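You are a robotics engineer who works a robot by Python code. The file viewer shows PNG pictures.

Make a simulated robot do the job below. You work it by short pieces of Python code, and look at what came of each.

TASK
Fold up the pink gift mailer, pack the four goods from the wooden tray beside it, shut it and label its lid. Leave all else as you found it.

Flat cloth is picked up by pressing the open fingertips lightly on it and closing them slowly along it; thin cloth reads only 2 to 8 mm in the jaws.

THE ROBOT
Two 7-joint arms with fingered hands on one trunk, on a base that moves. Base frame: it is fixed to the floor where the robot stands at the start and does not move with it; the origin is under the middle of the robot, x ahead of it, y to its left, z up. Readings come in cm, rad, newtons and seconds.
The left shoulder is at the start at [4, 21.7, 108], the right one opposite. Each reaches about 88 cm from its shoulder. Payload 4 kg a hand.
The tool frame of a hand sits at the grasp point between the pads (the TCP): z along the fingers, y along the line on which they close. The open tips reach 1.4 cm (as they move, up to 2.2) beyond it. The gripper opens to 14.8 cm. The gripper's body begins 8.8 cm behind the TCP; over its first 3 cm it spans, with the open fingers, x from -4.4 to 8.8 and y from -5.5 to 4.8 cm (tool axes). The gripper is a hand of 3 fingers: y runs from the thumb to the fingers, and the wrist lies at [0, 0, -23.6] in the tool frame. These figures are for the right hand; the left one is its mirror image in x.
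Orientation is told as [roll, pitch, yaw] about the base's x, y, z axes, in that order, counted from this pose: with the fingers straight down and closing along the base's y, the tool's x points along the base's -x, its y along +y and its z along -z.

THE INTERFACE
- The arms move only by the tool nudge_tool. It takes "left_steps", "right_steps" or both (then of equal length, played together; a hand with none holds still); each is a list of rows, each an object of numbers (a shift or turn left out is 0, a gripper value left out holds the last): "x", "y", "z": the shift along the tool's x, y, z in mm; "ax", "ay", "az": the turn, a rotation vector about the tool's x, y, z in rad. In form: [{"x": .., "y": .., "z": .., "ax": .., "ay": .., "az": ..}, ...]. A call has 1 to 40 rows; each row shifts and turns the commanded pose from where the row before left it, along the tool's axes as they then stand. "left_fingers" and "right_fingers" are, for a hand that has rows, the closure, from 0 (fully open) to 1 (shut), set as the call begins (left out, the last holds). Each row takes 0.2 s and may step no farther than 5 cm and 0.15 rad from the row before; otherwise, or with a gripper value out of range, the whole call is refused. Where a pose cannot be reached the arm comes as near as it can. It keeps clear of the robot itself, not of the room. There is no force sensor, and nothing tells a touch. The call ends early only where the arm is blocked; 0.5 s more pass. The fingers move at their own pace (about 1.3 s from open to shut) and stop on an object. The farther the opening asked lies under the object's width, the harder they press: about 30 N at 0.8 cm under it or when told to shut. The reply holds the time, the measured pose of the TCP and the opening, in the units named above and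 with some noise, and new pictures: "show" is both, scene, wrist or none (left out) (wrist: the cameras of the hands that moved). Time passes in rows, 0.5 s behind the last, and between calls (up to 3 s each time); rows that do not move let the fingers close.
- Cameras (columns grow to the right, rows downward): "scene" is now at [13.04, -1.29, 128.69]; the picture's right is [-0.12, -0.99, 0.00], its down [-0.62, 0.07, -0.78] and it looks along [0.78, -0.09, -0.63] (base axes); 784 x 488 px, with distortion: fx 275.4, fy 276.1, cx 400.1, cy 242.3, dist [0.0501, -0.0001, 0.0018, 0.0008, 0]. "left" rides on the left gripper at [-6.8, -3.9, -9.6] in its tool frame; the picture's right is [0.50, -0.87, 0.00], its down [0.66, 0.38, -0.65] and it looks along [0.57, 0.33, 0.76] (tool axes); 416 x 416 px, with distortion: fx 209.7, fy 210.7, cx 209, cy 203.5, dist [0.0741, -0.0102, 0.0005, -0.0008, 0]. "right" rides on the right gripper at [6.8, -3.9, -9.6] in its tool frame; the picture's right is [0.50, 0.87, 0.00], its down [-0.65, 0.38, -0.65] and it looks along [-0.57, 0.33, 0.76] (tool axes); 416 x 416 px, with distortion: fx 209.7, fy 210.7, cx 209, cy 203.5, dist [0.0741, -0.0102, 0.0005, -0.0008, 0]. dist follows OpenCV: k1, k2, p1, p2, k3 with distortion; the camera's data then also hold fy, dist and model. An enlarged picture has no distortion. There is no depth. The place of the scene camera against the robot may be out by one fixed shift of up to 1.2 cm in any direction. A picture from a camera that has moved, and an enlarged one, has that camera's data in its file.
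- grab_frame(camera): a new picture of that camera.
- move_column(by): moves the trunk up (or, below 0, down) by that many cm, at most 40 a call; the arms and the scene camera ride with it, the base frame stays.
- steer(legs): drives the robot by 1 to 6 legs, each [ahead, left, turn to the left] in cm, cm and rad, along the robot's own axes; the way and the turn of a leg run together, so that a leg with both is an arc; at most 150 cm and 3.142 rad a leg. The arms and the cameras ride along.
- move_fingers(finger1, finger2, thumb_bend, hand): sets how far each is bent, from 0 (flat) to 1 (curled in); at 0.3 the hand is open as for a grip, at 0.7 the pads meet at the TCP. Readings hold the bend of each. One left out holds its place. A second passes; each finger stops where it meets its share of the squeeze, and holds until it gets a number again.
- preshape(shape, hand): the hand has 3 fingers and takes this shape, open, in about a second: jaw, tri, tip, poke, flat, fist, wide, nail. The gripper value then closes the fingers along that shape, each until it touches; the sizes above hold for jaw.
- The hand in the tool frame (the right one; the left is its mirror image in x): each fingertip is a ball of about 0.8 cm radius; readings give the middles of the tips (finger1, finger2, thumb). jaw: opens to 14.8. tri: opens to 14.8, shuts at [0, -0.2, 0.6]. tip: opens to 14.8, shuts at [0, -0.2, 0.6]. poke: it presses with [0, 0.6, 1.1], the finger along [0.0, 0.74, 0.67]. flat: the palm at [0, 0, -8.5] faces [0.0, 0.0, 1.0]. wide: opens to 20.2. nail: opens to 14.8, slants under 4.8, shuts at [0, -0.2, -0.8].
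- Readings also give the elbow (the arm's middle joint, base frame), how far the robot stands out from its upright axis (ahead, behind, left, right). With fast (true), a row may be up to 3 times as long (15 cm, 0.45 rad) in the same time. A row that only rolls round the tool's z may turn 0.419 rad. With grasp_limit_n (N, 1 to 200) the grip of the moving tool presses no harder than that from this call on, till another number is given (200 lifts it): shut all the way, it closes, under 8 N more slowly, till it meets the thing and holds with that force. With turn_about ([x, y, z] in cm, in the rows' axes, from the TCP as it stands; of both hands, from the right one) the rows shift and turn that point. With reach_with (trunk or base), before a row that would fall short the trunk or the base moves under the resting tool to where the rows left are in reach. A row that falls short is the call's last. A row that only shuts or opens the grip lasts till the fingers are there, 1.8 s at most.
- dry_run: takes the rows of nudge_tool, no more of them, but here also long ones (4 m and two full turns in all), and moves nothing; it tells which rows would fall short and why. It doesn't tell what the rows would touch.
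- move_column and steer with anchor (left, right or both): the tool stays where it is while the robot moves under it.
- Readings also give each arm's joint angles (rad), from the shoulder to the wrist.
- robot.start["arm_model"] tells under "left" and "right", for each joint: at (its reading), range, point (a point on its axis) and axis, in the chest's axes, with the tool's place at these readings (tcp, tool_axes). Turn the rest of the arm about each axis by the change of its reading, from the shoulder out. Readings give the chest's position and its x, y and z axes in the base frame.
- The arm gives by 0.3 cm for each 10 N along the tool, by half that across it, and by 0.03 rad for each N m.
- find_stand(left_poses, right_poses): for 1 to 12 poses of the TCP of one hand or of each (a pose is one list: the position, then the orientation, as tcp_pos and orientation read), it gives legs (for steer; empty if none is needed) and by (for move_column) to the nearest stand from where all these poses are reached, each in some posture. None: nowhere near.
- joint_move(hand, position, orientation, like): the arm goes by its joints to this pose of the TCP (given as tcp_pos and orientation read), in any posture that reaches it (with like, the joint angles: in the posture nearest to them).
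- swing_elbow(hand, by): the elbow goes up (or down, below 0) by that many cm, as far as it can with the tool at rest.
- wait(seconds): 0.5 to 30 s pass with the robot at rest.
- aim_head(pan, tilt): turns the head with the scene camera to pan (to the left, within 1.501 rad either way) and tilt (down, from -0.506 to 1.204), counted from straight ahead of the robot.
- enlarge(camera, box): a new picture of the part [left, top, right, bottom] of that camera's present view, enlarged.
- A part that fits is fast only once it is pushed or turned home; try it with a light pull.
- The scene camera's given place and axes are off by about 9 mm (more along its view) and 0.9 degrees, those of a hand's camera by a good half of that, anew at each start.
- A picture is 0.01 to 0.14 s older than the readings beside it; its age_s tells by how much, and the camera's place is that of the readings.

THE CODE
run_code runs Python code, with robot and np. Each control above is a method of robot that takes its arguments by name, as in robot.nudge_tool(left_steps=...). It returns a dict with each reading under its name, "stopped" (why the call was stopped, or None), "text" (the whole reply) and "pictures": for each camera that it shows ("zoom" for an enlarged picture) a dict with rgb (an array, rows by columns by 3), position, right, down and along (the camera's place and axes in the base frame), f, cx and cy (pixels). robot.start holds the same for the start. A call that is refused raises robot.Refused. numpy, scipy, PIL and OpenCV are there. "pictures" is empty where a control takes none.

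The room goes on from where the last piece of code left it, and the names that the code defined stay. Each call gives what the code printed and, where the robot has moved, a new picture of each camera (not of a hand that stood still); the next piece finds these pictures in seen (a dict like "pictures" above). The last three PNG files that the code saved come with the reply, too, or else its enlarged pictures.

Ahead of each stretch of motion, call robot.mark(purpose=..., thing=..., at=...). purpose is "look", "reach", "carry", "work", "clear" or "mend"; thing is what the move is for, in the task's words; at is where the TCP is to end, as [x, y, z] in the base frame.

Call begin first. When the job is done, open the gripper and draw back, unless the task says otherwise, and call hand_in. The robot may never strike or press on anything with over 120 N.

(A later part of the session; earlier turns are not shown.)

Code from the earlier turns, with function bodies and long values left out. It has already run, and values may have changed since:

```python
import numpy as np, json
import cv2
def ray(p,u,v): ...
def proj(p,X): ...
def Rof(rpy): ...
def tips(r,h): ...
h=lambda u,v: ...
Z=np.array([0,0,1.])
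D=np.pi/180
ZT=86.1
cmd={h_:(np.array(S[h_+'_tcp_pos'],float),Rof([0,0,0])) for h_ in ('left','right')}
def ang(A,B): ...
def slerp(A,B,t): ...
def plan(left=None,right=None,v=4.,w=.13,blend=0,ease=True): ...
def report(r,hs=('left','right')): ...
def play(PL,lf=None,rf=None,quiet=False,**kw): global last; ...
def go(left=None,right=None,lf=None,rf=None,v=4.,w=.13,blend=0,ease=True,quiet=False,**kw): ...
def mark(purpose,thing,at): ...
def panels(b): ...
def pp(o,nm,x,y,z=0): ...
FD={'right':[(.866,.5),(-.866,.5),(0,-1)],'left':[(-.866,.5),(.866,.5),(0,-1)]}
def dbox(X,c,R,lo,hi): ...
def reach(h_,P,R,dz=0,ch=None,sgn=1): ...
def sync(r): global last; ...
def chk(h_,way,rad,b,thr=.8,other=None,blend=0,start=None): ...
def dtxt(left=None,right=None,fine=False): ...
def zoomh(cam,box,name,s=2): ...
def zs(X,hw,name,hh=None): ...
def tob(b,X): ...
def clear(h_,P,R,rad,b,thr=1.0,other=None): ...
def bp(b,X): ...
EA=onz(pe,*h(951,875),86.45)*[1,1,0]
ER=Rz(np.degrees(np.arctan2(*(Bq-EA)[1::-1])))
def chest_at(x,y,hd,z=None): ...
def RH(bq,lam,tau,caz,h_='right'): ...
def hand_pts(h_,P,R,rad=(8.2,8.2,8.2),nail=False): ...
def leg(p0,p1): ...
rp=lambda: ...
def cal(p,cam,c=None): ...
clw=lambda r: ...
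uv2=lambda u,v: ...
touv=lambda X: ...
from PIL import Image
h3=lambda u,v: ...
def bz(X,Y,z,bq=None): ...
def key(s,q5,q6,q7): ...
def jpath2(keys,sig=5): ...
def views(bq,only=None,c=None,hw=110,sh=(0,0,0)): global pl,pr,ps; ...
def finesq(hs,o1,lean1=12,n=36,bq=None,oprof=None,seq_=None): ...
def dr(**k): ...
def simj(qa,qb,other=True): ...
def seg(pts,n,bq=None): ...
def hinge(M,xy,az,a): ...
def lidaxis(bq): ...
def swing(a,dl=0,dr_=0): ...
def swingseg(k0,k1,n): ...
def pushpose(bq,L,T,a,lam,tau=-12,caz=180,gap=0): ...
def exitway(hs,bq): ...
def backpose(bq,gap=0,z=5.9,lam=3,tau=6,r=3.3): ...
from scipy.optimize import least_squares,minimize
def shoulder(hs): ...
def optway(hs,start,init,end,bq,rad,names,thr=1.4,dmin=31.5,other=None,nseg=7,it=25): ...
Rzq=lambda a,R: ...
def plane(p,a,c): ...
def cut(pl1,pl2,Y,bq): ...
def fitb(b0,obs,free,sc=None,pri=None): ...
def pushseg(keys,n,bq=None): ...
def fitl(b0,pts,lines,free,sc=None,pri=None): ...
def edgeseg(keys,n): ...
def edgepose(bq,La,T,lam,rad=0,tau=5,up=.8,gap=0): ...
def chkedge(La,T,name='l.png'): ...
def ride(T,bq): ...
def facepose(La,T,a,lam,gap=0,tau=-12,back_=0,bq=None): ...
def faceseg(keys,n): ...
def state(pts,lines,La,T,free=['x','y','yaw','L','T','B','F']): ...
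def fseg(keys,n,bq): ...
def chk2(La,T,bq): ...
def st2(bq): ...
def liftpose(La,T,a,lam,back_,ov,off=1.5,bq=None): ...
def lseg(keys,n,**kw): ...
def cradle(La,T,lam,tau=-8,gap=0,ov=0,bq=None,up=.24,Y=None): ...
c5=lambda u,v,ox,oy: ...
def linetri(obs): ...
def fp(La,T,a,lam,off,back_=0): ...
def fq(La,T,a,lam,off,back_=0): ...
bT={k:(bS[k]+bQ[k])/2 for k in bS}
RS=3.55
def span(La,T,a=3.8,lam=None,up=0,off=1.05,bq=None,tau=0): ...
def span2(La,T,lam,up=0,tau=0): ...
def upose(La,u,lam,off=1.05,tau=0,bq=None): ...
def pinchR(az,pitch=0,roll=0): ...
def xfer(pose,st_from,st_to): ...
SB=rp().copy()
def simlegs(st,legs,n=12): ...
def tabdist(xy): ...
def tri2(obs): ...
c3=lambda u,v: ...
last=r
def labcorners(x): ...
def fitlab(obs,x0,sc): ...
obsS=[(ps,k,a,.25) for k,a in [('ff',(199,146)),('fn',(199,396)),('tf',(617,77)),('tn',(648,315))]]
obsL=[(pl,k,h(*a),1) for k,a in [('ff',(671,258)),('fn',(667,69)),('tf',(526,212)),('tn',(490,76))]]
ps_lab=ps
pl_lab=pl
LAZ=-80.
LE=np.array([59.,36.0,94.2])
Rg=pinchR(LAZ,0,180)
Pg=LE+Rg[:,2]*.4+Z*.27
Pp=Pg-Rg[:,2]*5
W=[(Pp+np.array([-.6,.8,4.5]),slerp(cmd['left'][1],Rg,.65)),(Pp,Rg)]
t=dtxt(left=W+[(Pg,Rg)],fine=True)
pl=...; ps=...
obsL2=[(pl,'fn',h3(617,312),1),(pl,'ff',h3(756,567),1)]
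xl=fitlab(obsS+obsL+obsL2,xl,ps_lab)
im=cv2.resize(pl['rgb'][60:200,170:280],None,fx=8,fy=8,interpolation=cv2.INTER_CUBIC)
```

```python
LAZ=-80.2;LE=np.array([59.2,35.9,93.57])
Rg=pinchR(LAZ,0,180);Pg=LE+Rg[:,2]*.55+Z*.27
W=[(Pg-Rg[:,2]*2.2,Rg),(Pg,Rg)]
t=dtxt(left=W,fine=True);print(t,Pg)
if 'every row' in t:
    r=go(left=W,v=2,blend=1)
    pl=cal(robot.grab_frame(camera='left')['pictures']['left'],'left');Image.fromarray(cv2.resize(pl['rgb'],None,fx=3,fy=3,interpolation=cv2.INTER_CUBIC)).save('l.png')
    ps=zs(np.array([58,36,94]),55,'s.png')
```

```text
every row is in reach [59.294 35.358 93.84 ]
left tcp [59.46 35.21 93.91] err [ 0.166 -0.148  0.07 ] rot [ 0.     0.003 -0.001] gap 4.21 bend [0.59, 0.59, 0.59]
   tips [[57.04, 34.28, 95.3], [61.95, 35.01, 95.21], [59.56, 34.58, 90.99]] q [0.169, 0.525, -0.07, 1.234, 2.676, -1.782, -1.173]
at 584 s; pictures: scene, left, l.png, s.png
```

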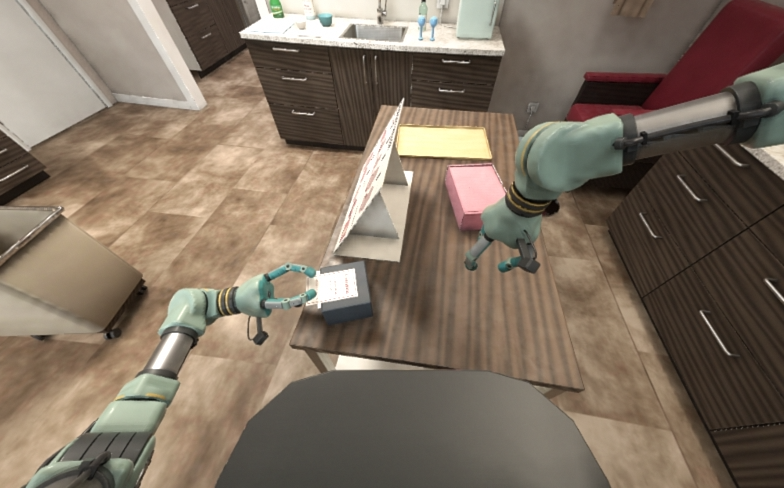

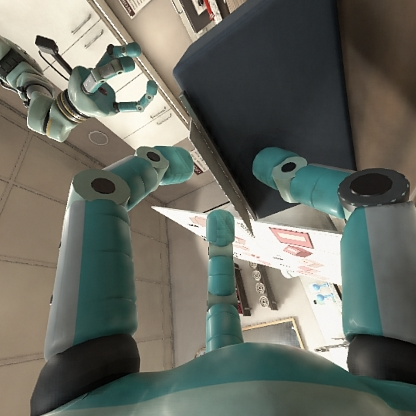

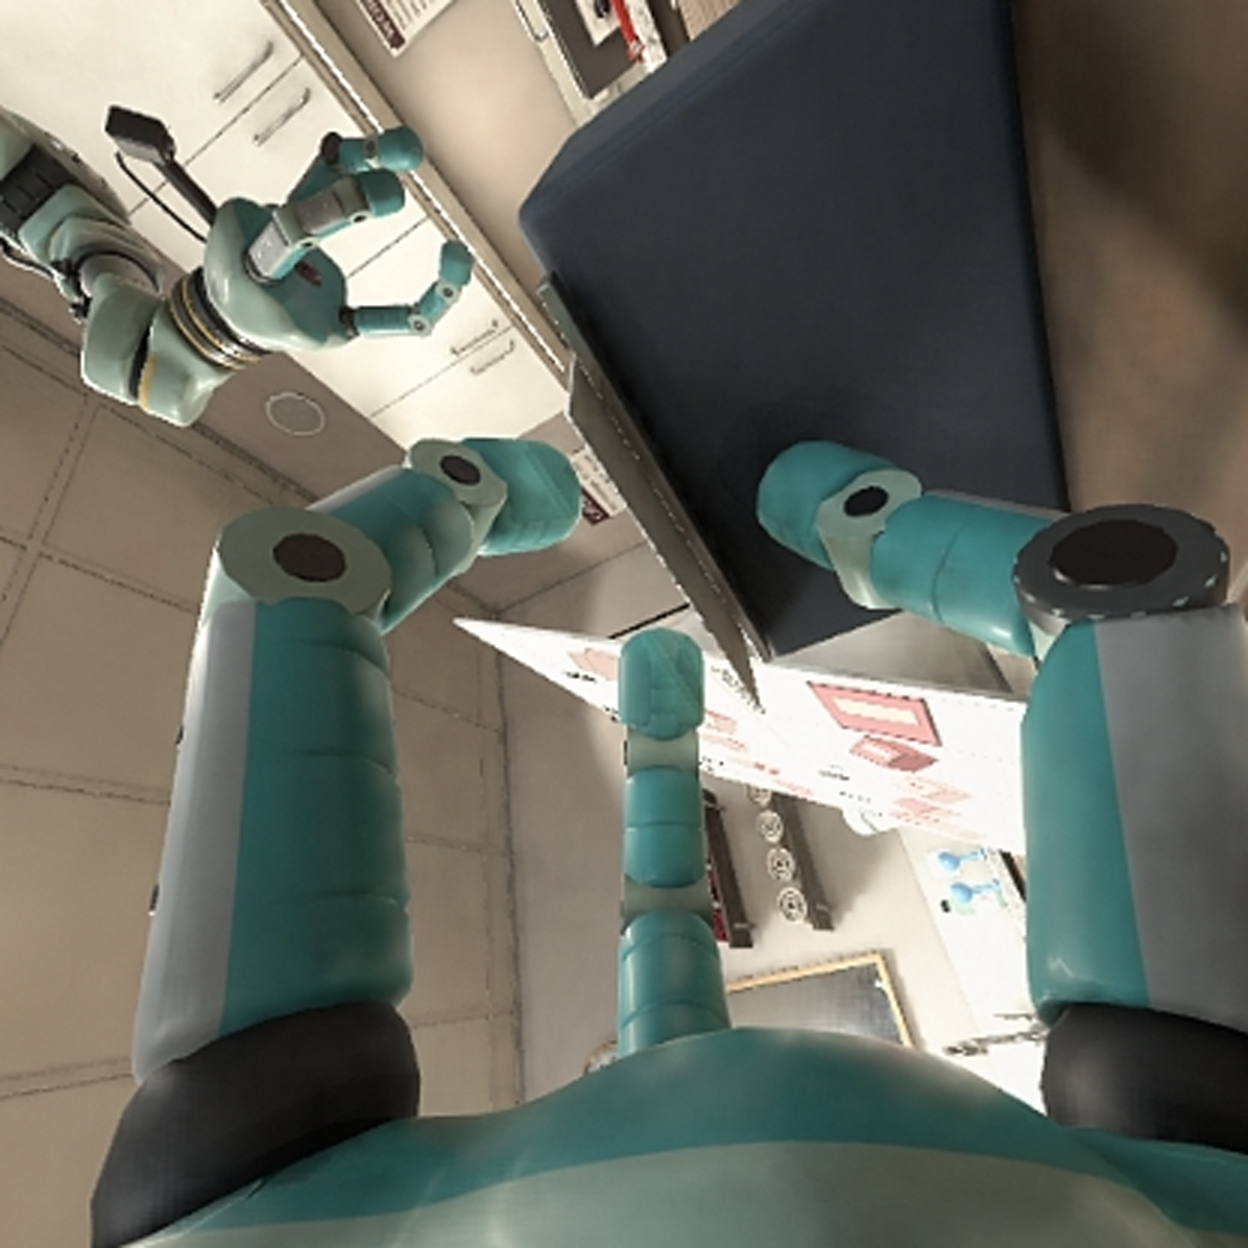

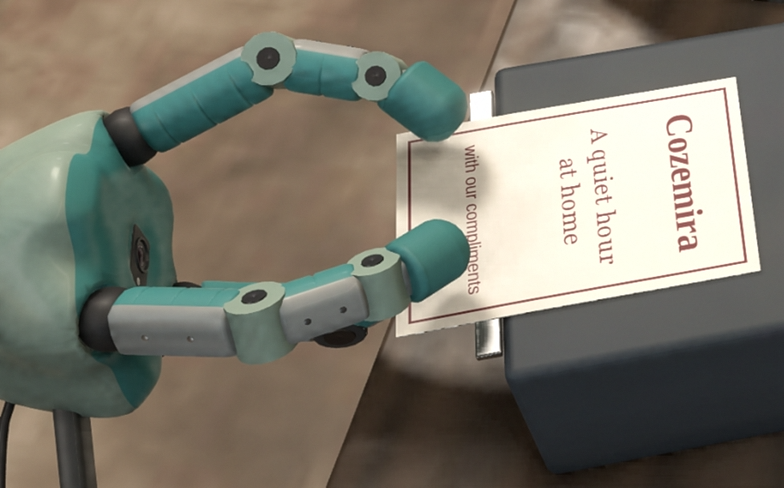

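```python
Pm,Rm=np.array(last['left_tcp_pos']),Rof(last['left_orientation'])
for k,a,c in [('fn',(667,69),(568,412)),('ff',(671,258),(766,714))]:
    X,e=tri2([(pl_lab,h(*a)),(pl,h3(*c))]);print(k,X,e,(Rm.T@(X-Pm)).round(2))
mark('work','label',cmd['left'][0])
r=play({'left':[cmd['left']]},lf=1)
print(last['left_fingertips'])
pl=cal(robot.grab_frame(camera='left')['pictures']['left'],'left');Image.fromarray(cv2.resize(pl['rgb'],None,fx=3,fy=3,interpolation=cv2.INTER_CUBIC)).save('l.png')
ps=zs(np.array([58,34,94]),55,'s.png')
```

```text
fn [55.6 35.3 93.5] [[-0.1, -1.0], [0.4, 1.2]] [-3.79 -0.42 -0.74]
ff [63.2 36.5 93.5] [[0.6, 0.6], [-0.5, -1.1]] [ 3.91 -0.4  -0.64]
left tcp [59.4  35.26 93.86] err [ 0.106 -0.098  0.02 ] rot [ 0.     0.003 -0.001] gap 0.06 bend [0.71, 0.71, 0.7]
   tips [[58.82, 34.76, 94.21], [59.9, 34.98, 94.26], [59.53, 34.78, 93.32]] q [0.169, 0.524, -0.07, 1.236, 2.672, -1.782, -1.175]
[[-0.66, 0.35, 0.39], [0.44, 0.4, 0.36], [0.05, -0.54, 0.5]]
at 587 s; pictures: scene, left, l.png, s.png
```

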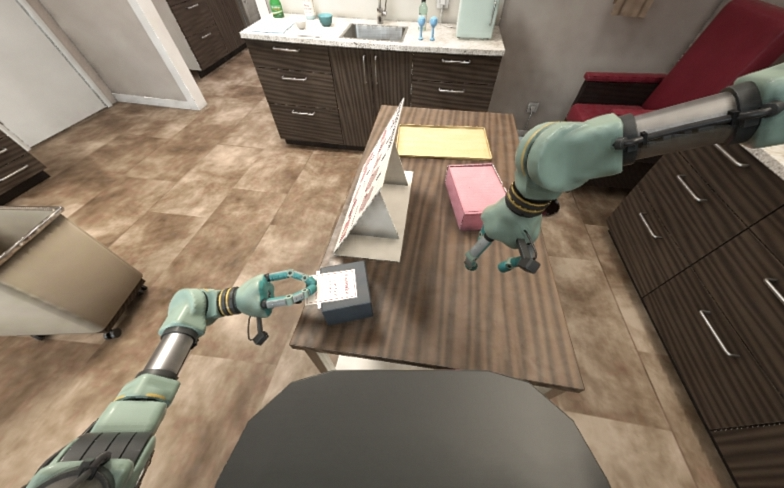

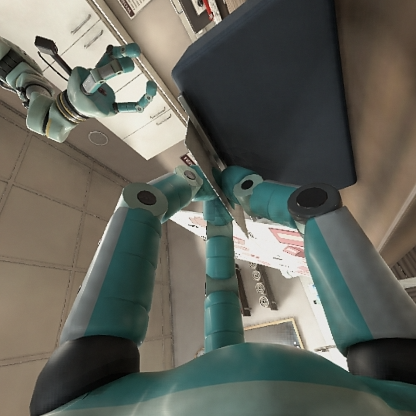

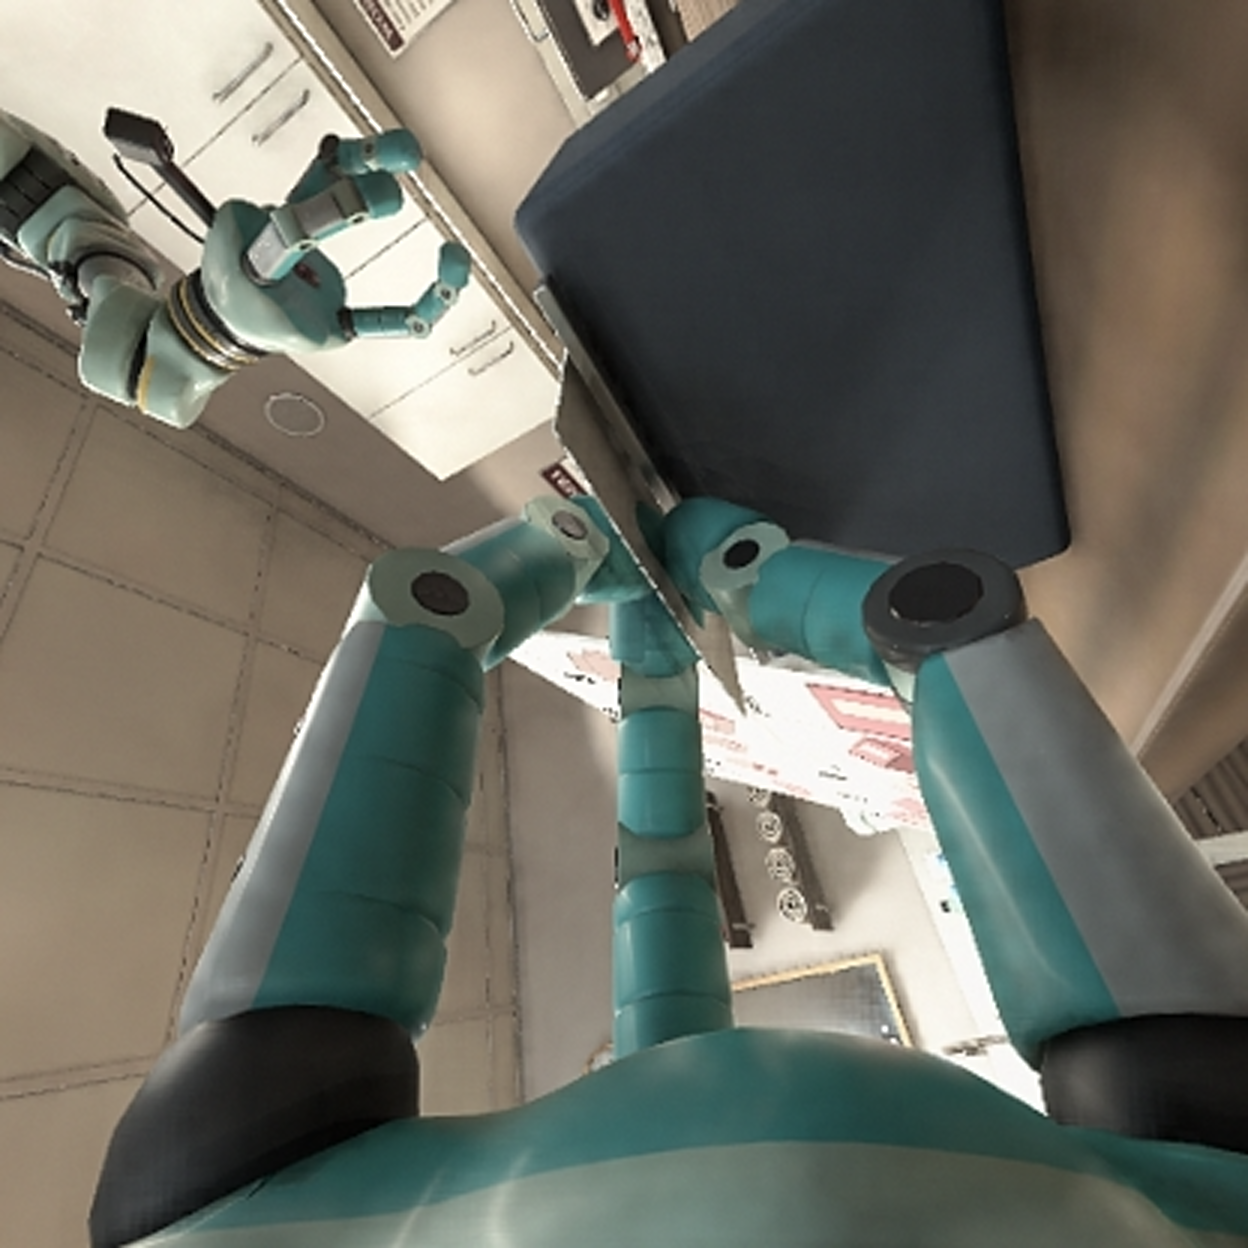

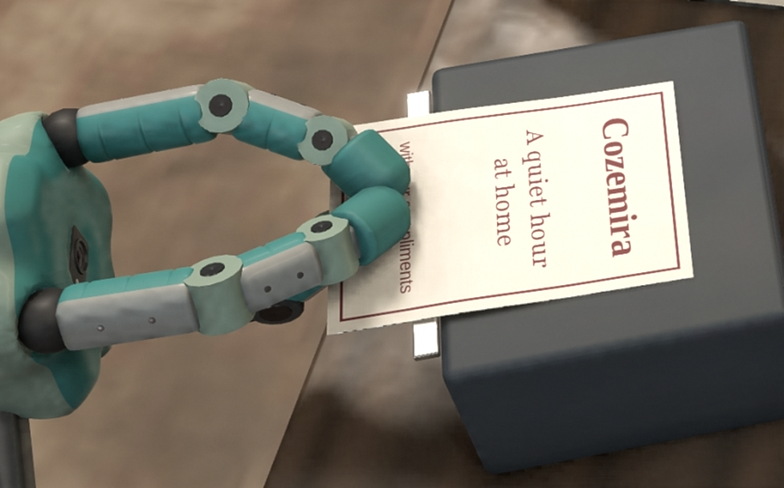

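```python
bShut=dict(bT,L=91.5+90-bT['B'],T=90,F=88.5)
oS=panels(bShut);print([tob(bShut,pp(oS,'lid',a,0,-.15)) for a in (0,14.88)])
def placeL(bq,pitch,Xc,Yc,gap=0,ztop=7.35,lab=(-.7,10.6,-.1)):
    """label's far edge at gap over the lid; lab = near edge z, far edge z, sheet y in the tool frame"""
    R=pinchR(bq['yaw'],pitch,180);far=bp(bq,(Xc+(lab[1]-lab[0])/2,Yc,ztop+gap));return (far-R@np.array([0,lab[2],lab[1]]),R)
for p_ in (12,14,16,18,20):
    P,R=placeL(bShut,p_,-.2,-1.5);print(p_,tob(bShut,P),clear('left',P,R,(.55,.55,.55),bShut,1.5))
print(cmd['right'][1].round(2),FD)
```

```text
[array([ 7.21, -0.  ,  7.44]), array([-7.67, -0.  ,  7.05])]
12 [-4.9  -1.5   9.65] {'F': ('f2m', -0.85), 'lid': ('f2m', -0.45), 'tuck': ('f2m', -0.45)}
14 [-4.81 -1.5  10.01] {'F': ('f2m', -0.43), 'lid': ('f2m', -0.04), 'tuck': ('f2m', -0.04)}
16 [-4.71 -1.5  10.37] {'F': ('f2m', 0.03), 'lid': ('f2m', 0.41), 'tuck': ('f2m', 0.41)}
18 [-4.6  -1.5  10.72] {'F': ('f2m', 0.39), 'lid': ('f2m', 0.8), 'tuck': ('f2m', 0.8)}
20 [-4.48 -1.5  11.07] {'F': ('f2m', 0.78), 'lid': ('f2m', 1.19), 'tuck': ('f2m', 1.19)}
[[-0.85  0.52  0.05]
 [ 0.52  0.85  0.1 ]
 [ 0.01  0.11 -0.99]] {'right': [(0.866, 0.5), (-0.866, 0.5), (0, -1)], 'left': [(-0.866, 0.5), (0.866, 0.5), (0, -1)]}
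at 587 s; pictures: none, as the robot has not moved
```

```python
def vertR(bq): return RH(bq,0,0,180,'right')
print(np.degrees(ang(vertR(bShut),xfer(cmd['right'],rp(),SB)[1])))
carry2=(np.array([56.2,39.5,103.5]),pinchR(-62,14,180))
W=[(Pg-Rg[:,2]*1.5+Z*1.0,Rg),(Pg-Rg[:,2]*3+Z*4.5,pinchR(-76,5,180)),carry2]
for u,hd in [(44,82),(48,85),(54,88)]:
    St=np.r_[uv2(u,-31.5),hd*D];now=rp()
    Ppl=placeL(bShut,21,-.2,-1.5);pre=(Ppl[0]+np.array([-1,-1,4]),Ppl[1]);out=(Ppl[0]-Ppl[1][:,2]*6,Ppl[1])
    c2=xfer(carry2,now,St);mid=((c2[0]+pre[0])/2+np.array([0,3,1.5]),slerp(c2[1],pre[1],.5))
    Rr=vertR(bShut);WR=[(bp(bShut,(6.3,-1.5,12)),Rr),(bp(bShut,(6.3,-1.5,8.6)),Rr),(bp(bShut,(-2.9,-1.5,8.6)),Rr)]
    print(u,hd,St.round(1),c2[0].round(1),dtxt(left=W+[xfer(p,St,now) for p in (mid,pre,Ppl,out)],fine=True),'|',dtxt(right=[xfer(p,St,now) for p in WR],fine=True))
    print('    ',[reach('left',*p,ch=chest_at(St[0],St[1],hd),sgn=-1)[:36] for p in (mid,Ppl,out)],reach('right',*WR[1],ch=chest_at(St[0],St[1],hd),sgn=-1)[:36])
```

```text
6.4900846564591586
44 82 [ 76.6 -61.    1.4] [ 57.  -16.9 103.5] left hand would fall short: row 9 (row 9: the arm would meet the robot's body; short by 4.4 cm and 0.14 rad; no clear posture reaches the last pose from here; it does with the base -7.1 cm ahead and -7.1 to the left; it does with  | every row is in reach
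     ['d=31 sw [-30, 130] best -20 mg 0.15 ', 'd=52 sw [0, 70] best 50 mg 0.18 q [0', 'd=49 sw [0, 40] best 40 mg 0.13 q [0'] d=57 sw [-30, 140] best 90 mg 0.73 q
48 85 [ 80.6 -61.7   1.5] [ 58.6 -18.7 103.5] left hand would fall short: row 9 (row 9: the arm would meet the robot's body; short by 3.1 cm and 0.105 rad; the last pose is in reach with the trunk moved by -35.0 cm; with reach_with the robot looks for a place from which the r | every row is in reach
     ['d=31 sw [-30, 130] best -10 mg 0.14 ', 'd=49 sw [-10, 110] best 50 mg 0.25 q', 'd=47 sw [-20, 40] best 40 mg 0.21 q '] d=57 sw [-20, 140] best 90 mg 0.71 q
54 88 [ 86.5 -62.7   1.5] [ 62.3 -21.  103.5] left hand would fall short: row 9 (row 9: the arm would meet the robot's body; short by 4.3 cm and 0.14 rad; another posture of the arm reaches the last pose; with reach_with the robot looks for a place from which the rows are in  | every row is in reach
     ['d=31 sw [-20, 130] best -10 mg 0.15 ', 'd=46 sw [-20, 120] best 50 mg 0.38 q', 'd=43 sw [-30, 50] best 40 mg 0.33 q '] d=57 sw [-20, 140] best 90 mg 0.64 q
at 587 s; pictures: scene
```

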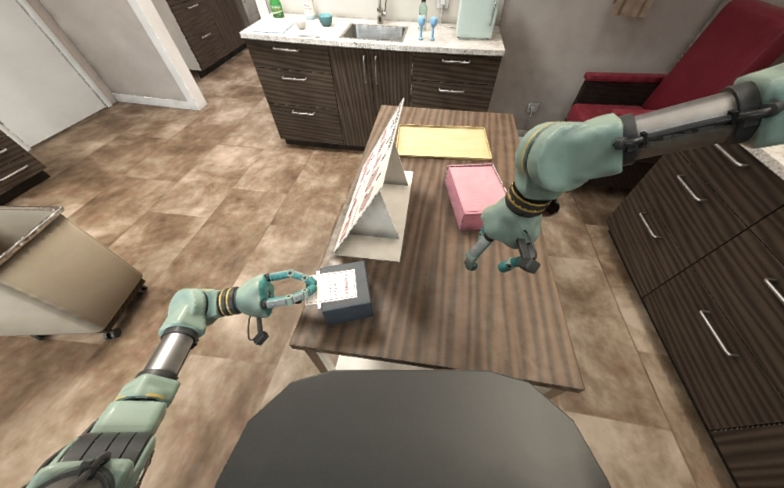

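```python
for u,v,hd in [(50,-35.5,85),(56,-34.5,88),(62,-33,90),(56,-34,80)]:
    St=np.r_[uv2(u,v),hd*D];now=rp()
    Ppl=placeL(bShut,21,-.2,-1.5);pre=(Ppl[0]+np.array([-1,-1,4]),Ppl[1]);out=(Ppl[0]-Ppl[1][:,2]*5,Ppl[1])
    c2=xfer(carry2,now,St);mid=((c2[0]+pre[0])/2+np.array([0,3,1.5]),slerp(c2[1],pre[1],.5))
    print(u,v,hd,St.round(1),c2[0].round(1),dtxt(left=W+[xfer(p,St,now) for p in (mid,pre,Ppl,out)],fine=True),'|',dtxt(right=[xfer(p,St,now) for p in WR],fine=True))
    print('    ',[reach('left',*p,ch=chest_at(St[0],St[1],hd),sgn=-1)[:36] for p in (mid,Ppl,out)],reach('right',*WR[1],ch=chest_at(St[0],St[1],hd),sgn=-1)[:36])
```

```text
50 -35.5 85 [ 81.9 -65.9   1.5] [ 59.9 -23.  103.5] left hand would fall short: row 9 (row 9: the arm would meet the robot's body; short by 4.3 cm and 0.14 rad; another posture of the arm reaches the last pose; with reach_with the robot looks for a place from which the rows are in  | every row is in reach
     ['d=32 sw [-20, 130] best -10 mg 0.20 ', 'd=50 sw [-10, 90] best 50 mg 0.30 q ', 'd=48 sw [-10, 110] best 50 mg 0.28 q'] d=61 sw [-30, 140] best 90 mg 0.56 q
56 -34.5 88 [ 88.  -66.    1.5] [ 63.8 -24.3 103.5] left hand would fall short: row 9 (row 9: the arm would meet the robot's body; short by 4.0 cm and 0.14 rad; another posture of the arm reaches the last pose; with reach_with the robot looks for a place from which the rows are in  | every row is in reach
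     ['d=32 sw [-20, 130] best -10 mg 0.19 ', 'd=47 sw [-20, 130] best 60 mg 0.43 q', 'd=44 sw [-20, 120] best 50 mg 0.40 q'] d=61 sw [-20, 140] best 90 mg 0.51 q
62 -33 90 [ 94.1 -65.5   1.6] [ 68.5 -24.7 103.5] left hand would fall short: row 9 (row 9: the arm would meet the robot's body; short by 1.2 cm and 0.052 rad; another posture of the arm reaches the last pose; with reach_with the robot looks for a place from which the rows are in | every row is in reach
     ['d=32 sw [-20, 130] best -10 mg 0.19 ', 'd=43 sw [-30, 130] best 60 mg 0.57 q', 'd=40 sw [-30, 130] best 30 mg 0.49 q'] d=61 sw [-10, 140] best 90 mg 0.42 q
56 -34 80 [ 88.  -65.5   1.4] [ 69.9 -20.8 103.5] left hand would fall short: row 10 (row 10: the arm would meet the robot's body; short by 3.0 cm and 0.14 rad; another posture of the arm reaches the last pose; with reach_with the robot looks for a place from which the rows are i | every row is in reach
     ['d=31 sw [-20, 130] best -10 mg 0.17 ', 'd=44 sw [-20, 130] best 50 mg 0.53 q', 'd=42 sw [-30, 130] best 30 mg 0.46 q'] d=63 sw [0, 140] best 80 mg 0.25 q [
at 587 s; pictures: scene
```

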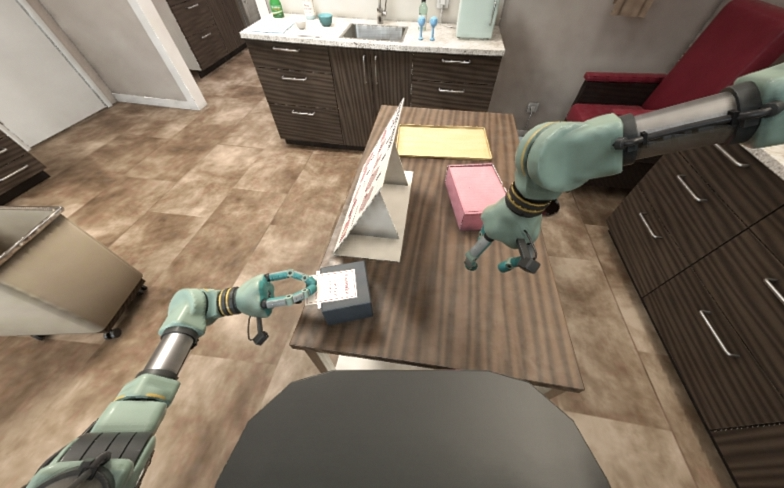

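```python
t=dtxt(left=W,fine=True);print(t)
if 'every row' in t:
    mark('carry','label',carry2[0])
    r=go(left=W,v=2.6,w=.11,blend=1.2)
    print(last['left_fingertips'],last['left_elbow'],last['stands out'])
    pl=cal(robot.grab_frame(camera='left')['pictures']['left'],'left');Image.fromarray(cv2.resize(pl['rgb'],None,fx=3,fy=3,interpolation=cv2.INTER_CUBIC)).save('l.png')
    ps=zs(np.array([58,33,99]),70,'s.png')
```

```text
every row is in reach
left tcp [ 56.23  39.42 103.78] err [ 0.03 -0.08  0.28] rot [-0.001  0.002  0.002] gap 0.07 bend [0.71, 0.71, 0.7]
   tips [[55.87, 38.7, 104.03], [56.83, 39.23, 104.08], [56.44, 39.13, 103.14]] q [-0.199, 0.731, 0.208, 1.986, 2.224, -1.206, -0.784]
[[-0.66, 0.35, 0.39], [0.44, 0.4, 0.36], [0.05, -0.54, 0.5]] [17.77, 62.02, 105.04] [50.9, 27.6, 53.7, 49.7]
at 589 s; pictures: scene, left, l.png, s.png
```

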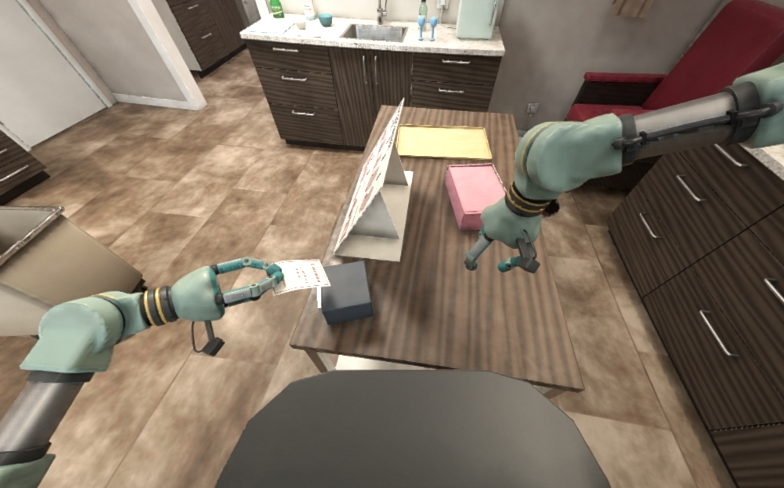

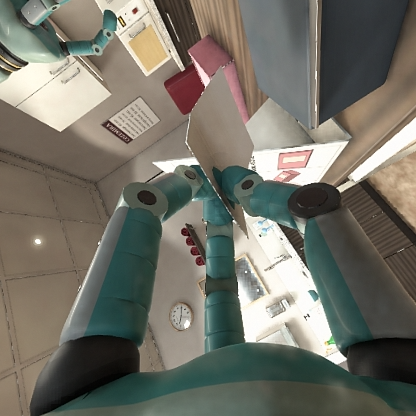

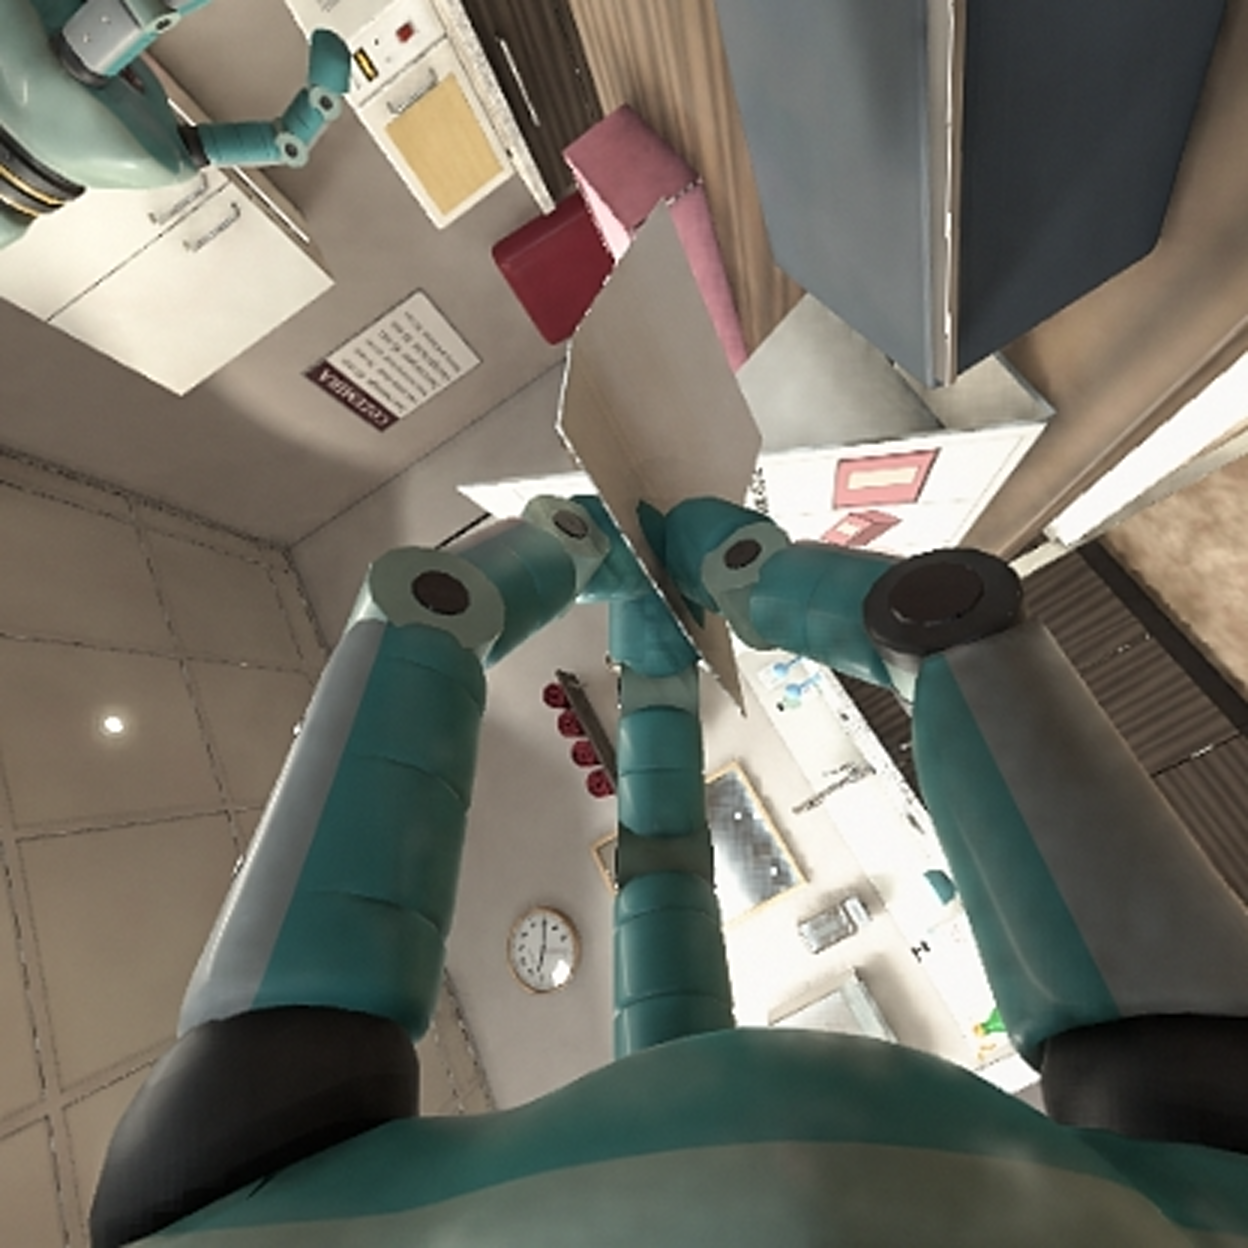

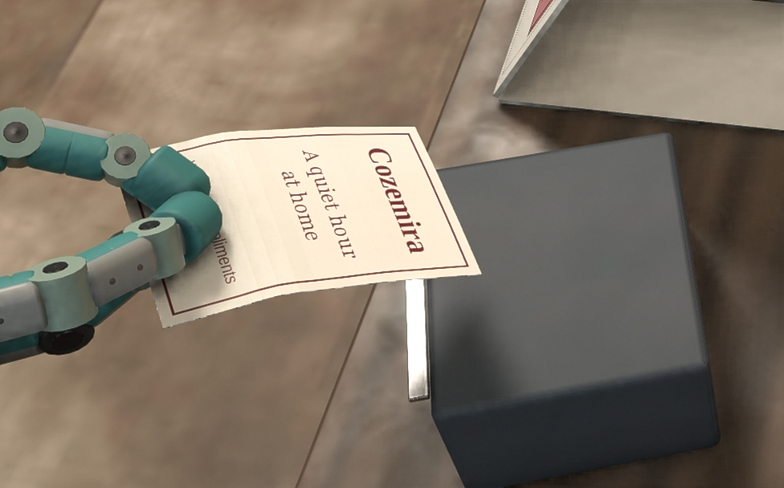

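```python
Pm,Rm=np.array(last['left_tcp_pos']),Rof(last['left_orientation'])
def ontool(p_,uv,x):
    o_,d=ray(p_,*uv);o2=Rm.T@(o_-Pm);d2=Rm.T@d;return (o2+d2*(x-o2[0])/d2[0]).round(2)
for uv in [(557,427),(570,345),(600,290),(665,200)]: print(uv,ontool(pl,h3(*uv),-3.75))
for uv in [(745,716),(762,440)]: print(uv,ontool(pl,h3(*uv),3.85))
psc=dict(ps,position=ps['position']+xl[7:10])
LT={}
for k,a,c in [('tipn',(481,274),(665,200)),('tipf',(417,127),(762,440)),('heldn',(163,327),(557,427))]:
    X,e=tri2([(psc,a),(pl,h3(*c))]);LT[k]=Rm.T@(X-Pm);print(k,X,LT[k].round(2),e)
```

```text
(557, 427) [-3.75 -0.3  -0.64]
(570, 345) [-3.75 -0.21  3.08]
(600, 290) [-3.75 -0.77  5.75]
(665, 200) [-3.75 -2.6  10.59]
(745, 716) [ 3.85 -0.06 -0.5 ]
(762, 440) [ 3.85 -2.31 10.64]
tipn [57.4 29.2 98.7] [-3.77 -2.63 10.51] [[-0.1, -0.3], [-0.0, -0.2]]
tipf [64.1 32.6 98.9] [ 3.74 -2.38 10.61] [[-1.0, -1.2], [0.1, -0.7]]
heldn [ 52.7  38.2 103.7] [-3.69 -0.23 -0.55] [[0.3, 0.3], [-0.0, 0.3]]
at 589 s; pictures: none, as the robot has not moved
```

```python
LTIP=np.array([0,-2.5,10.56])
def touchL(bq,pitch,Xfar,Yc,gap,ztop=7.4):
    R=pinchR(bq['yaw'],pitch,180);return (bp(bq,(Xfar,Yc,ztop+gap))-R@LTIP,R)
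def laidL(bq,pitch,Xfar,Yc,hh,dist,ztop=7.3):
    R=pinchR(bq['yaw'],pitch,180);return (bp(bq,(Xfar-dist,Yc,ztop+hh))-R@np.array([0,-.15,.45]),R)
XF=5.4;YC=-1.5
now=rp();res=[]
for u,v,hd in [(50,-32,85),(56,-32,88),(62,-32,90),(66,-31.5,92)]:
    St=np.r_[uv2(u,v),hd*D]
    pre=touchL(bShut,16,XF,YC,2);Pl=laidL(bShut,21,XF,YC,3.5,9.6);out=(Pl[0]-Pl[1][:,2]*4.5,Pl[1])
    c2=xfer(cmd['left'],now,St)
    for off,f_ in [((0,3,0),.5),((0,7,0),.5),((3,5,-1),.45),((5,4,0),.35)]:
        mid=((c2[0]+pre[0])/2+np.array(off),slerp(c2[1],pre[1],f_))
        t=dtxt(left=[xfer(p,St,now) for p in (mid,pre,Pl,out)],fine=True);print(u,v,hd,off,f_,t[:120])
```

```text
50 -32 85 (0, 3, 0) 0.5 left hand would fall short: row 10 (row 10: the arm would meet the robot's body; short by 3.4 cm and 0.0 rad; the last p
50 -32 85 (0, 7, 0) 0.5 every row is in reach
50 -32 85 (3, 5, -1) 0.45 left hand would fall short: row 11 (row 11: the arm would meet the robot's body; short by 2.1 cm and 0.0 rad; the last p
50 -32 85 (5, 4, 0) 0.35 every row is in reach
56 -32 88 (0, 3, 0) 0.5 every row is in reach
56 -32 88 (0, 7, 0) 0.5 every row is in reach
56 -32 88 (3, 5, -1) 0.45 every row is in reach
56 -32 88 (5, 4, 0) 0.35 every row is in reach
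62 -32 90 (0, 3, 0) 0.5 every row is in reach
62 -32 90 (0, 7, 0) 0.5 every row is in reach
62 -32 90 (3, 5, -1) 0.45 every row is in reach
62 -32 90 (5, 4, 0) 0.35 every row is in reach
66 -31.5 92 (0, 3, 0) 0.5 every row is in reach
66 -31.5 92 (0, 7, 0) 0.5 every row is in reach
66 -31.5 92 (3, 5, -1) 0.45 every row is in reach
66 -31.5 92 (5, 4, 0) 0.35 every row is in reach
at 589 s; pictures: scene
```

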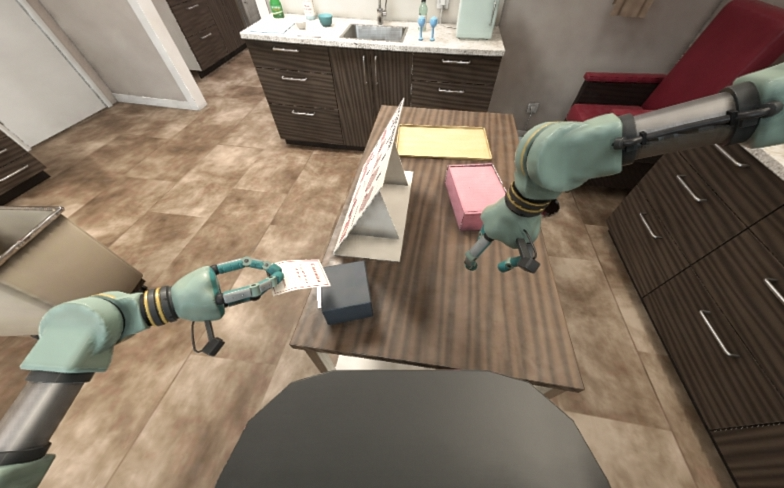

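```python
St=np.r_[uv2(58,-32),88.5*D]
S2_=np.r_[uv2(-36,2),8*D];S1_=np.r_[uv2(2,-36),80*D]
sts=[rp(),S2_,S1_,St];legs=[leg(a,c) for a,c in zip(sts[:-1],sts[1:])];print(np.round(legs,2))
tr=simlegs(rp(),legs);print(np.round([tabdist(p) for p in tr],0).min())
cl={};dm=99
for p in tr:
    for hs,rad in (('left',.6),('right',3.3)):
        for k,v in clear(hs,*xfer(cmd[hs],rp(),p),(rad,)*3,bShut,10).items():
            if (hs,k) not in cl or v[1]<cl[hs,k][1]: cl[hs,k]=v
    P,R=xfer(cmd['left'],rp(),p);X=np.array([P+R@LT['tipn'],P+R@LT['tipf']]);dm=min(dm,dbox(X,EA,ER,(0,0,ZT),(41,28,113)).min())
print(cl,dm)
if dm>6:
    mark('carry','label',xfer(cmd['left'],rp(),St)[0])
    r=robot.steer(legs=legs);sync(r);print(r['stopped'],rp(),St,touv(np.r_[rp()[:2],0]))
    report(r)
    views(bShut,['lid','F'],c=bz(0,0,93),hw=80)
```

```text
[[-12.34 -29.08   0.18]
 [ -8.89 -56.75   1.26]
 [ -0.06 -56.19   0.15]]
31.0
{('left', 'disp'): ('f2t', 7.76)} 11.176491104619195
None [ 92.35  -62.28    1.573] [ 90.355 -63.875   1.545] [ 59.691 -30.085]
left tcp [ 66.96 -21.54 103.59] err [0. 0. 0.] rot [0. 0. 0.] gap 0.07 bend [0.71, 0.71, 0.7]
   tips [[67.69, -21.88, 103.84], [67.12, -20.94, 103.89], [67.24, -21.32, 102.95]] q [-0.201, 0.728, 0.209, 1.988, 2.222, -1.204, -0.787]
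right tcp [108.46 -18.46 106.03] err [0. 0. 0.] rot [0. 0. 0.] gap 4.97 bend [0.56, 0.56, 0.57]
   tips [[105.53, -20.06, 105.66], [108.35, -15.07, 105.51], [111.24, -20.01, 105.1]] q [1.963, 0.66, -2.192, 2.077, 1.967, -1.161, 0.567]
at 597 s; pictures: scene, right, left, l.png, r.png, s.png
```

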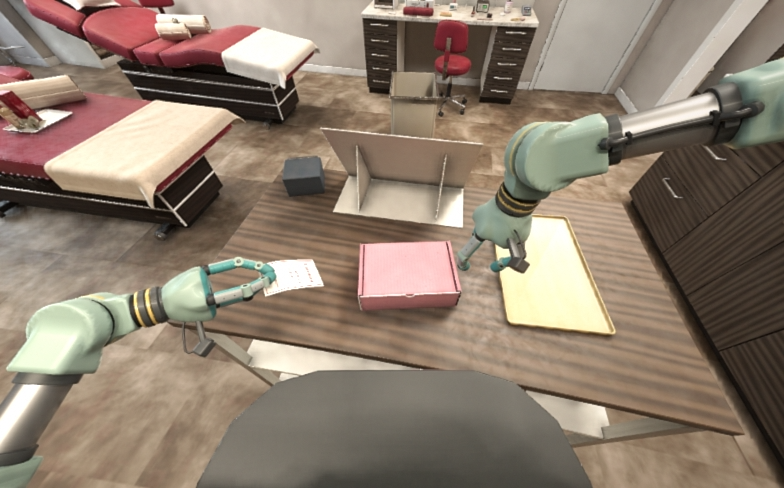

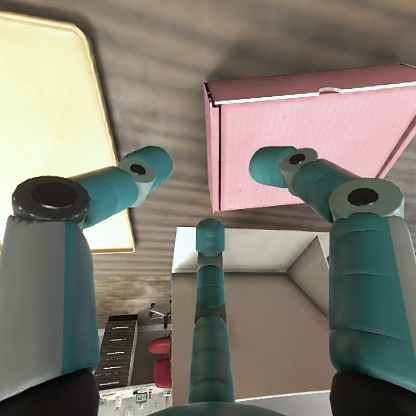

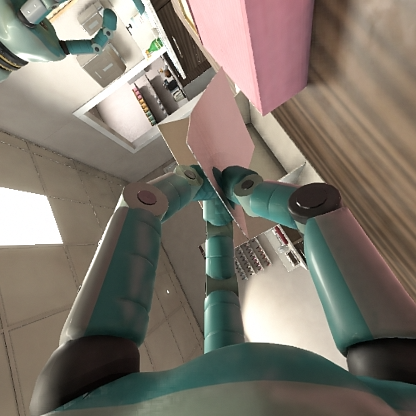

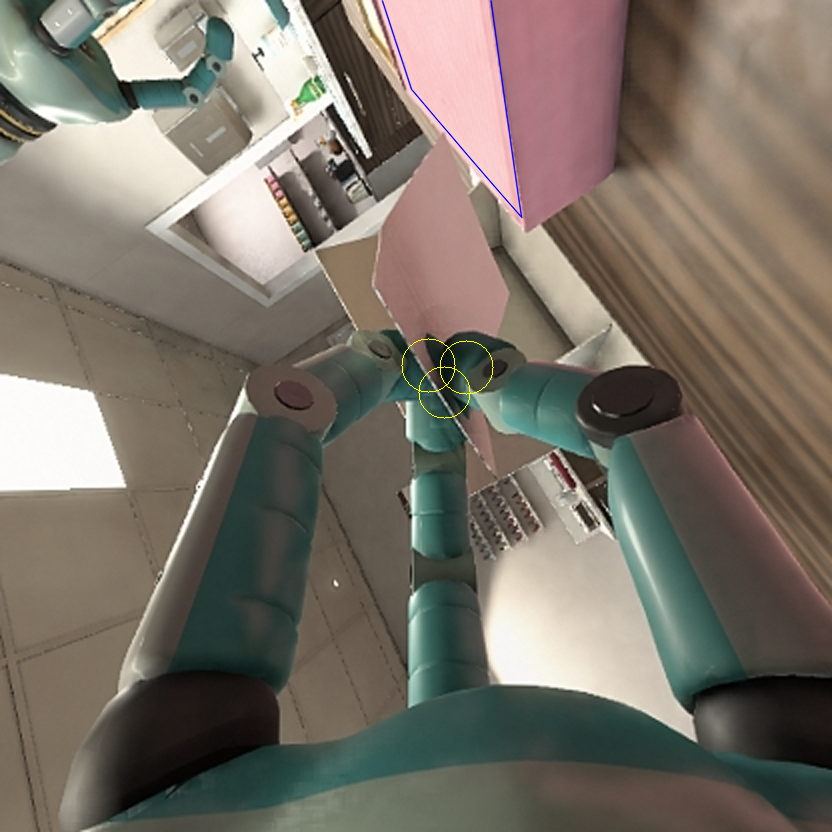

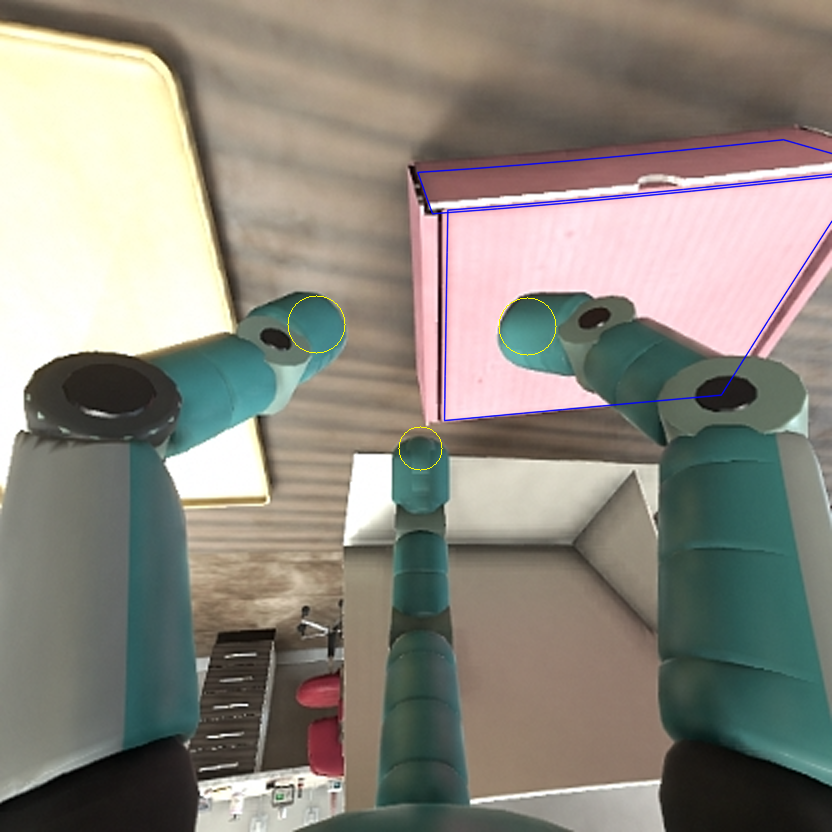

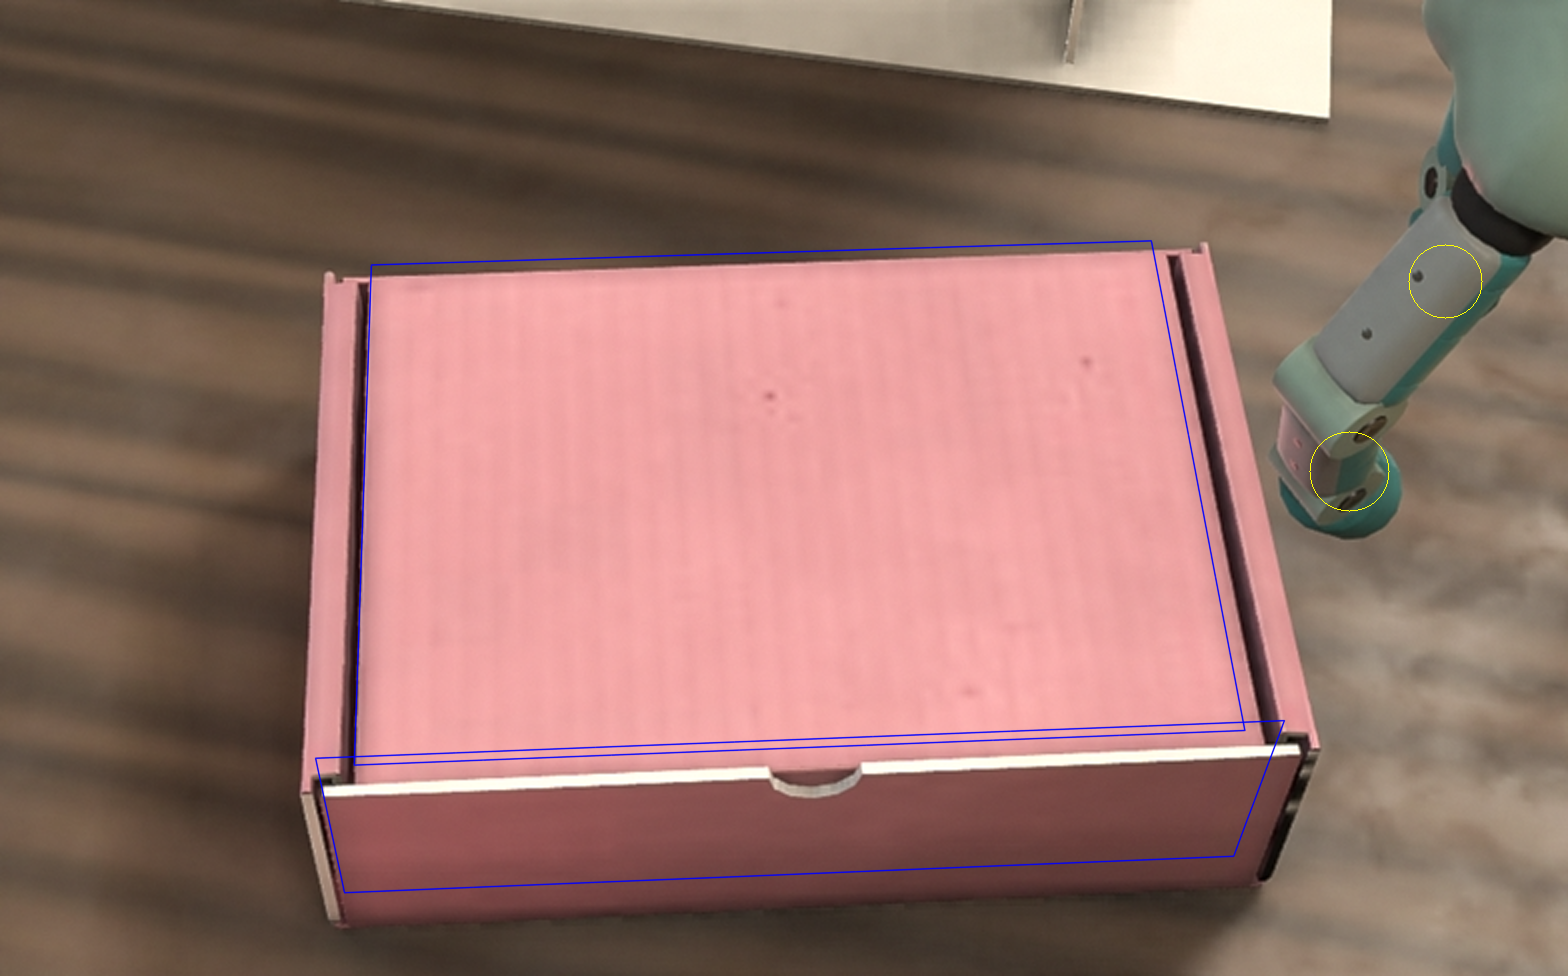

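```python
def touchL(bq,pitch,Xfar,Yc,gap,ztop=7.4):
    R=pinchR(bq['yaw'],pitch,180-1.9);return (bp(bq,(Xfar,Yc,ztop+gap))-R@LTIP,R)
def laidL(bq,pitch,Xfar,Yc,hh,dist,ztop=7.3):
    R=pinchR(bq['yaw'],pitch,180-1.9);return (bp(bq,(Xfar-dist,Yc,ztop+hh))-R@np.array([0,-.15,.45]),R)
def pressR(bq,X,zb,lam=5,Y=None):
    """the two front fingertips' middles at box X and height zb"""
    R=RH(bq,lam,0,180,'right');T_=np.array([[2.86,1.65,.62],[0,-3.3,.62]]).mean(0)
    return (bp(bq,(X,YC if Y is None else Y,zb))-R@T_,R)
pre=touchL(bShut,16,XF,YC,2)
print([(pre[0]+pre[1]@LT[k]).round(2) for k in ('tipn','tipf')])
mid=((cmd['left'][0]+pre[0])/2+np.array([1.5,4.5,.5]),slerp(cmd['left'][1],pre[1],.47))
hov=pressR(bShut,XF+1.6,11.6)
midR=(bp(bShut,(7.5,-9,16.5)),slerp(cmd['right'][1],hov[1],.6))
print(tob(bShut,pre[0]),tob(bShut,hov[0]),[tob(bShut,hov[0]+hov[1]@np.array(t_)) for t_ in last['right_fingertips']])
PL=plan(left=[mid,pre],right=[midR,hov],v=3.6,w=.12,blend=5)
dm=[];zl=[]
for (P,R),(P2,R2) in zip(PL['left'],PL['right']):
    n2,X2,r2=hand_pts('right',P2,R2,(3.3,)*3)
    Xl=np.array([P+R@(np.array([x,0,0])+LTIP*f) for x in(-3.8,0,3.8) for f in (.3,.65,1)])
    dm.append((np.linalg.norm(Xl[:,None]-X2[None],axis=2)-r2).min());zl.append(Xl[:,2].min())
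    c=clear('left',P,R,(.6,)*3,bShut,2.5,other=(P2,R2,(3.3,)*3))
    if c: print(c)
print(np.round(dm,1),np.round(zl,1))
Pl=laidL(bShut,21,XF,YC,3.5,9.6);out=(Pl[0]-Pl[1][:,2]*4.5,Pl[1])
print(len(PL['left']),dtxt(left=PL['left']+[Pl,out]),dtxt(right=PL['right']+[pressR(bShut,XF-.9,8),pressR(bShut,-5,7.5)]))
```

```text
[array([99.82, -5.91, 95.63]), array([92.31, -6.17, 95.6 ])]
[-4.06 -1.42 14.71] [ 8.59 -1.5  12.36] [array([ 7.07,  1.41, 11.64]), array([12.  , -1.5 , 11.96]), array([ 7.01, -4.33, 11.66])]
[27.2 24.  20.7 17.4 14.3 11.2  8.3  5.5  3.2  2.7  2.   2. ] [98.6 98.4 98.2 98.  97.8 97.5 97.2 96.8 96.4 96.  95.6 95.5]
12 every row is in reach every row is in reach
at 597 s; pictures: scene
```

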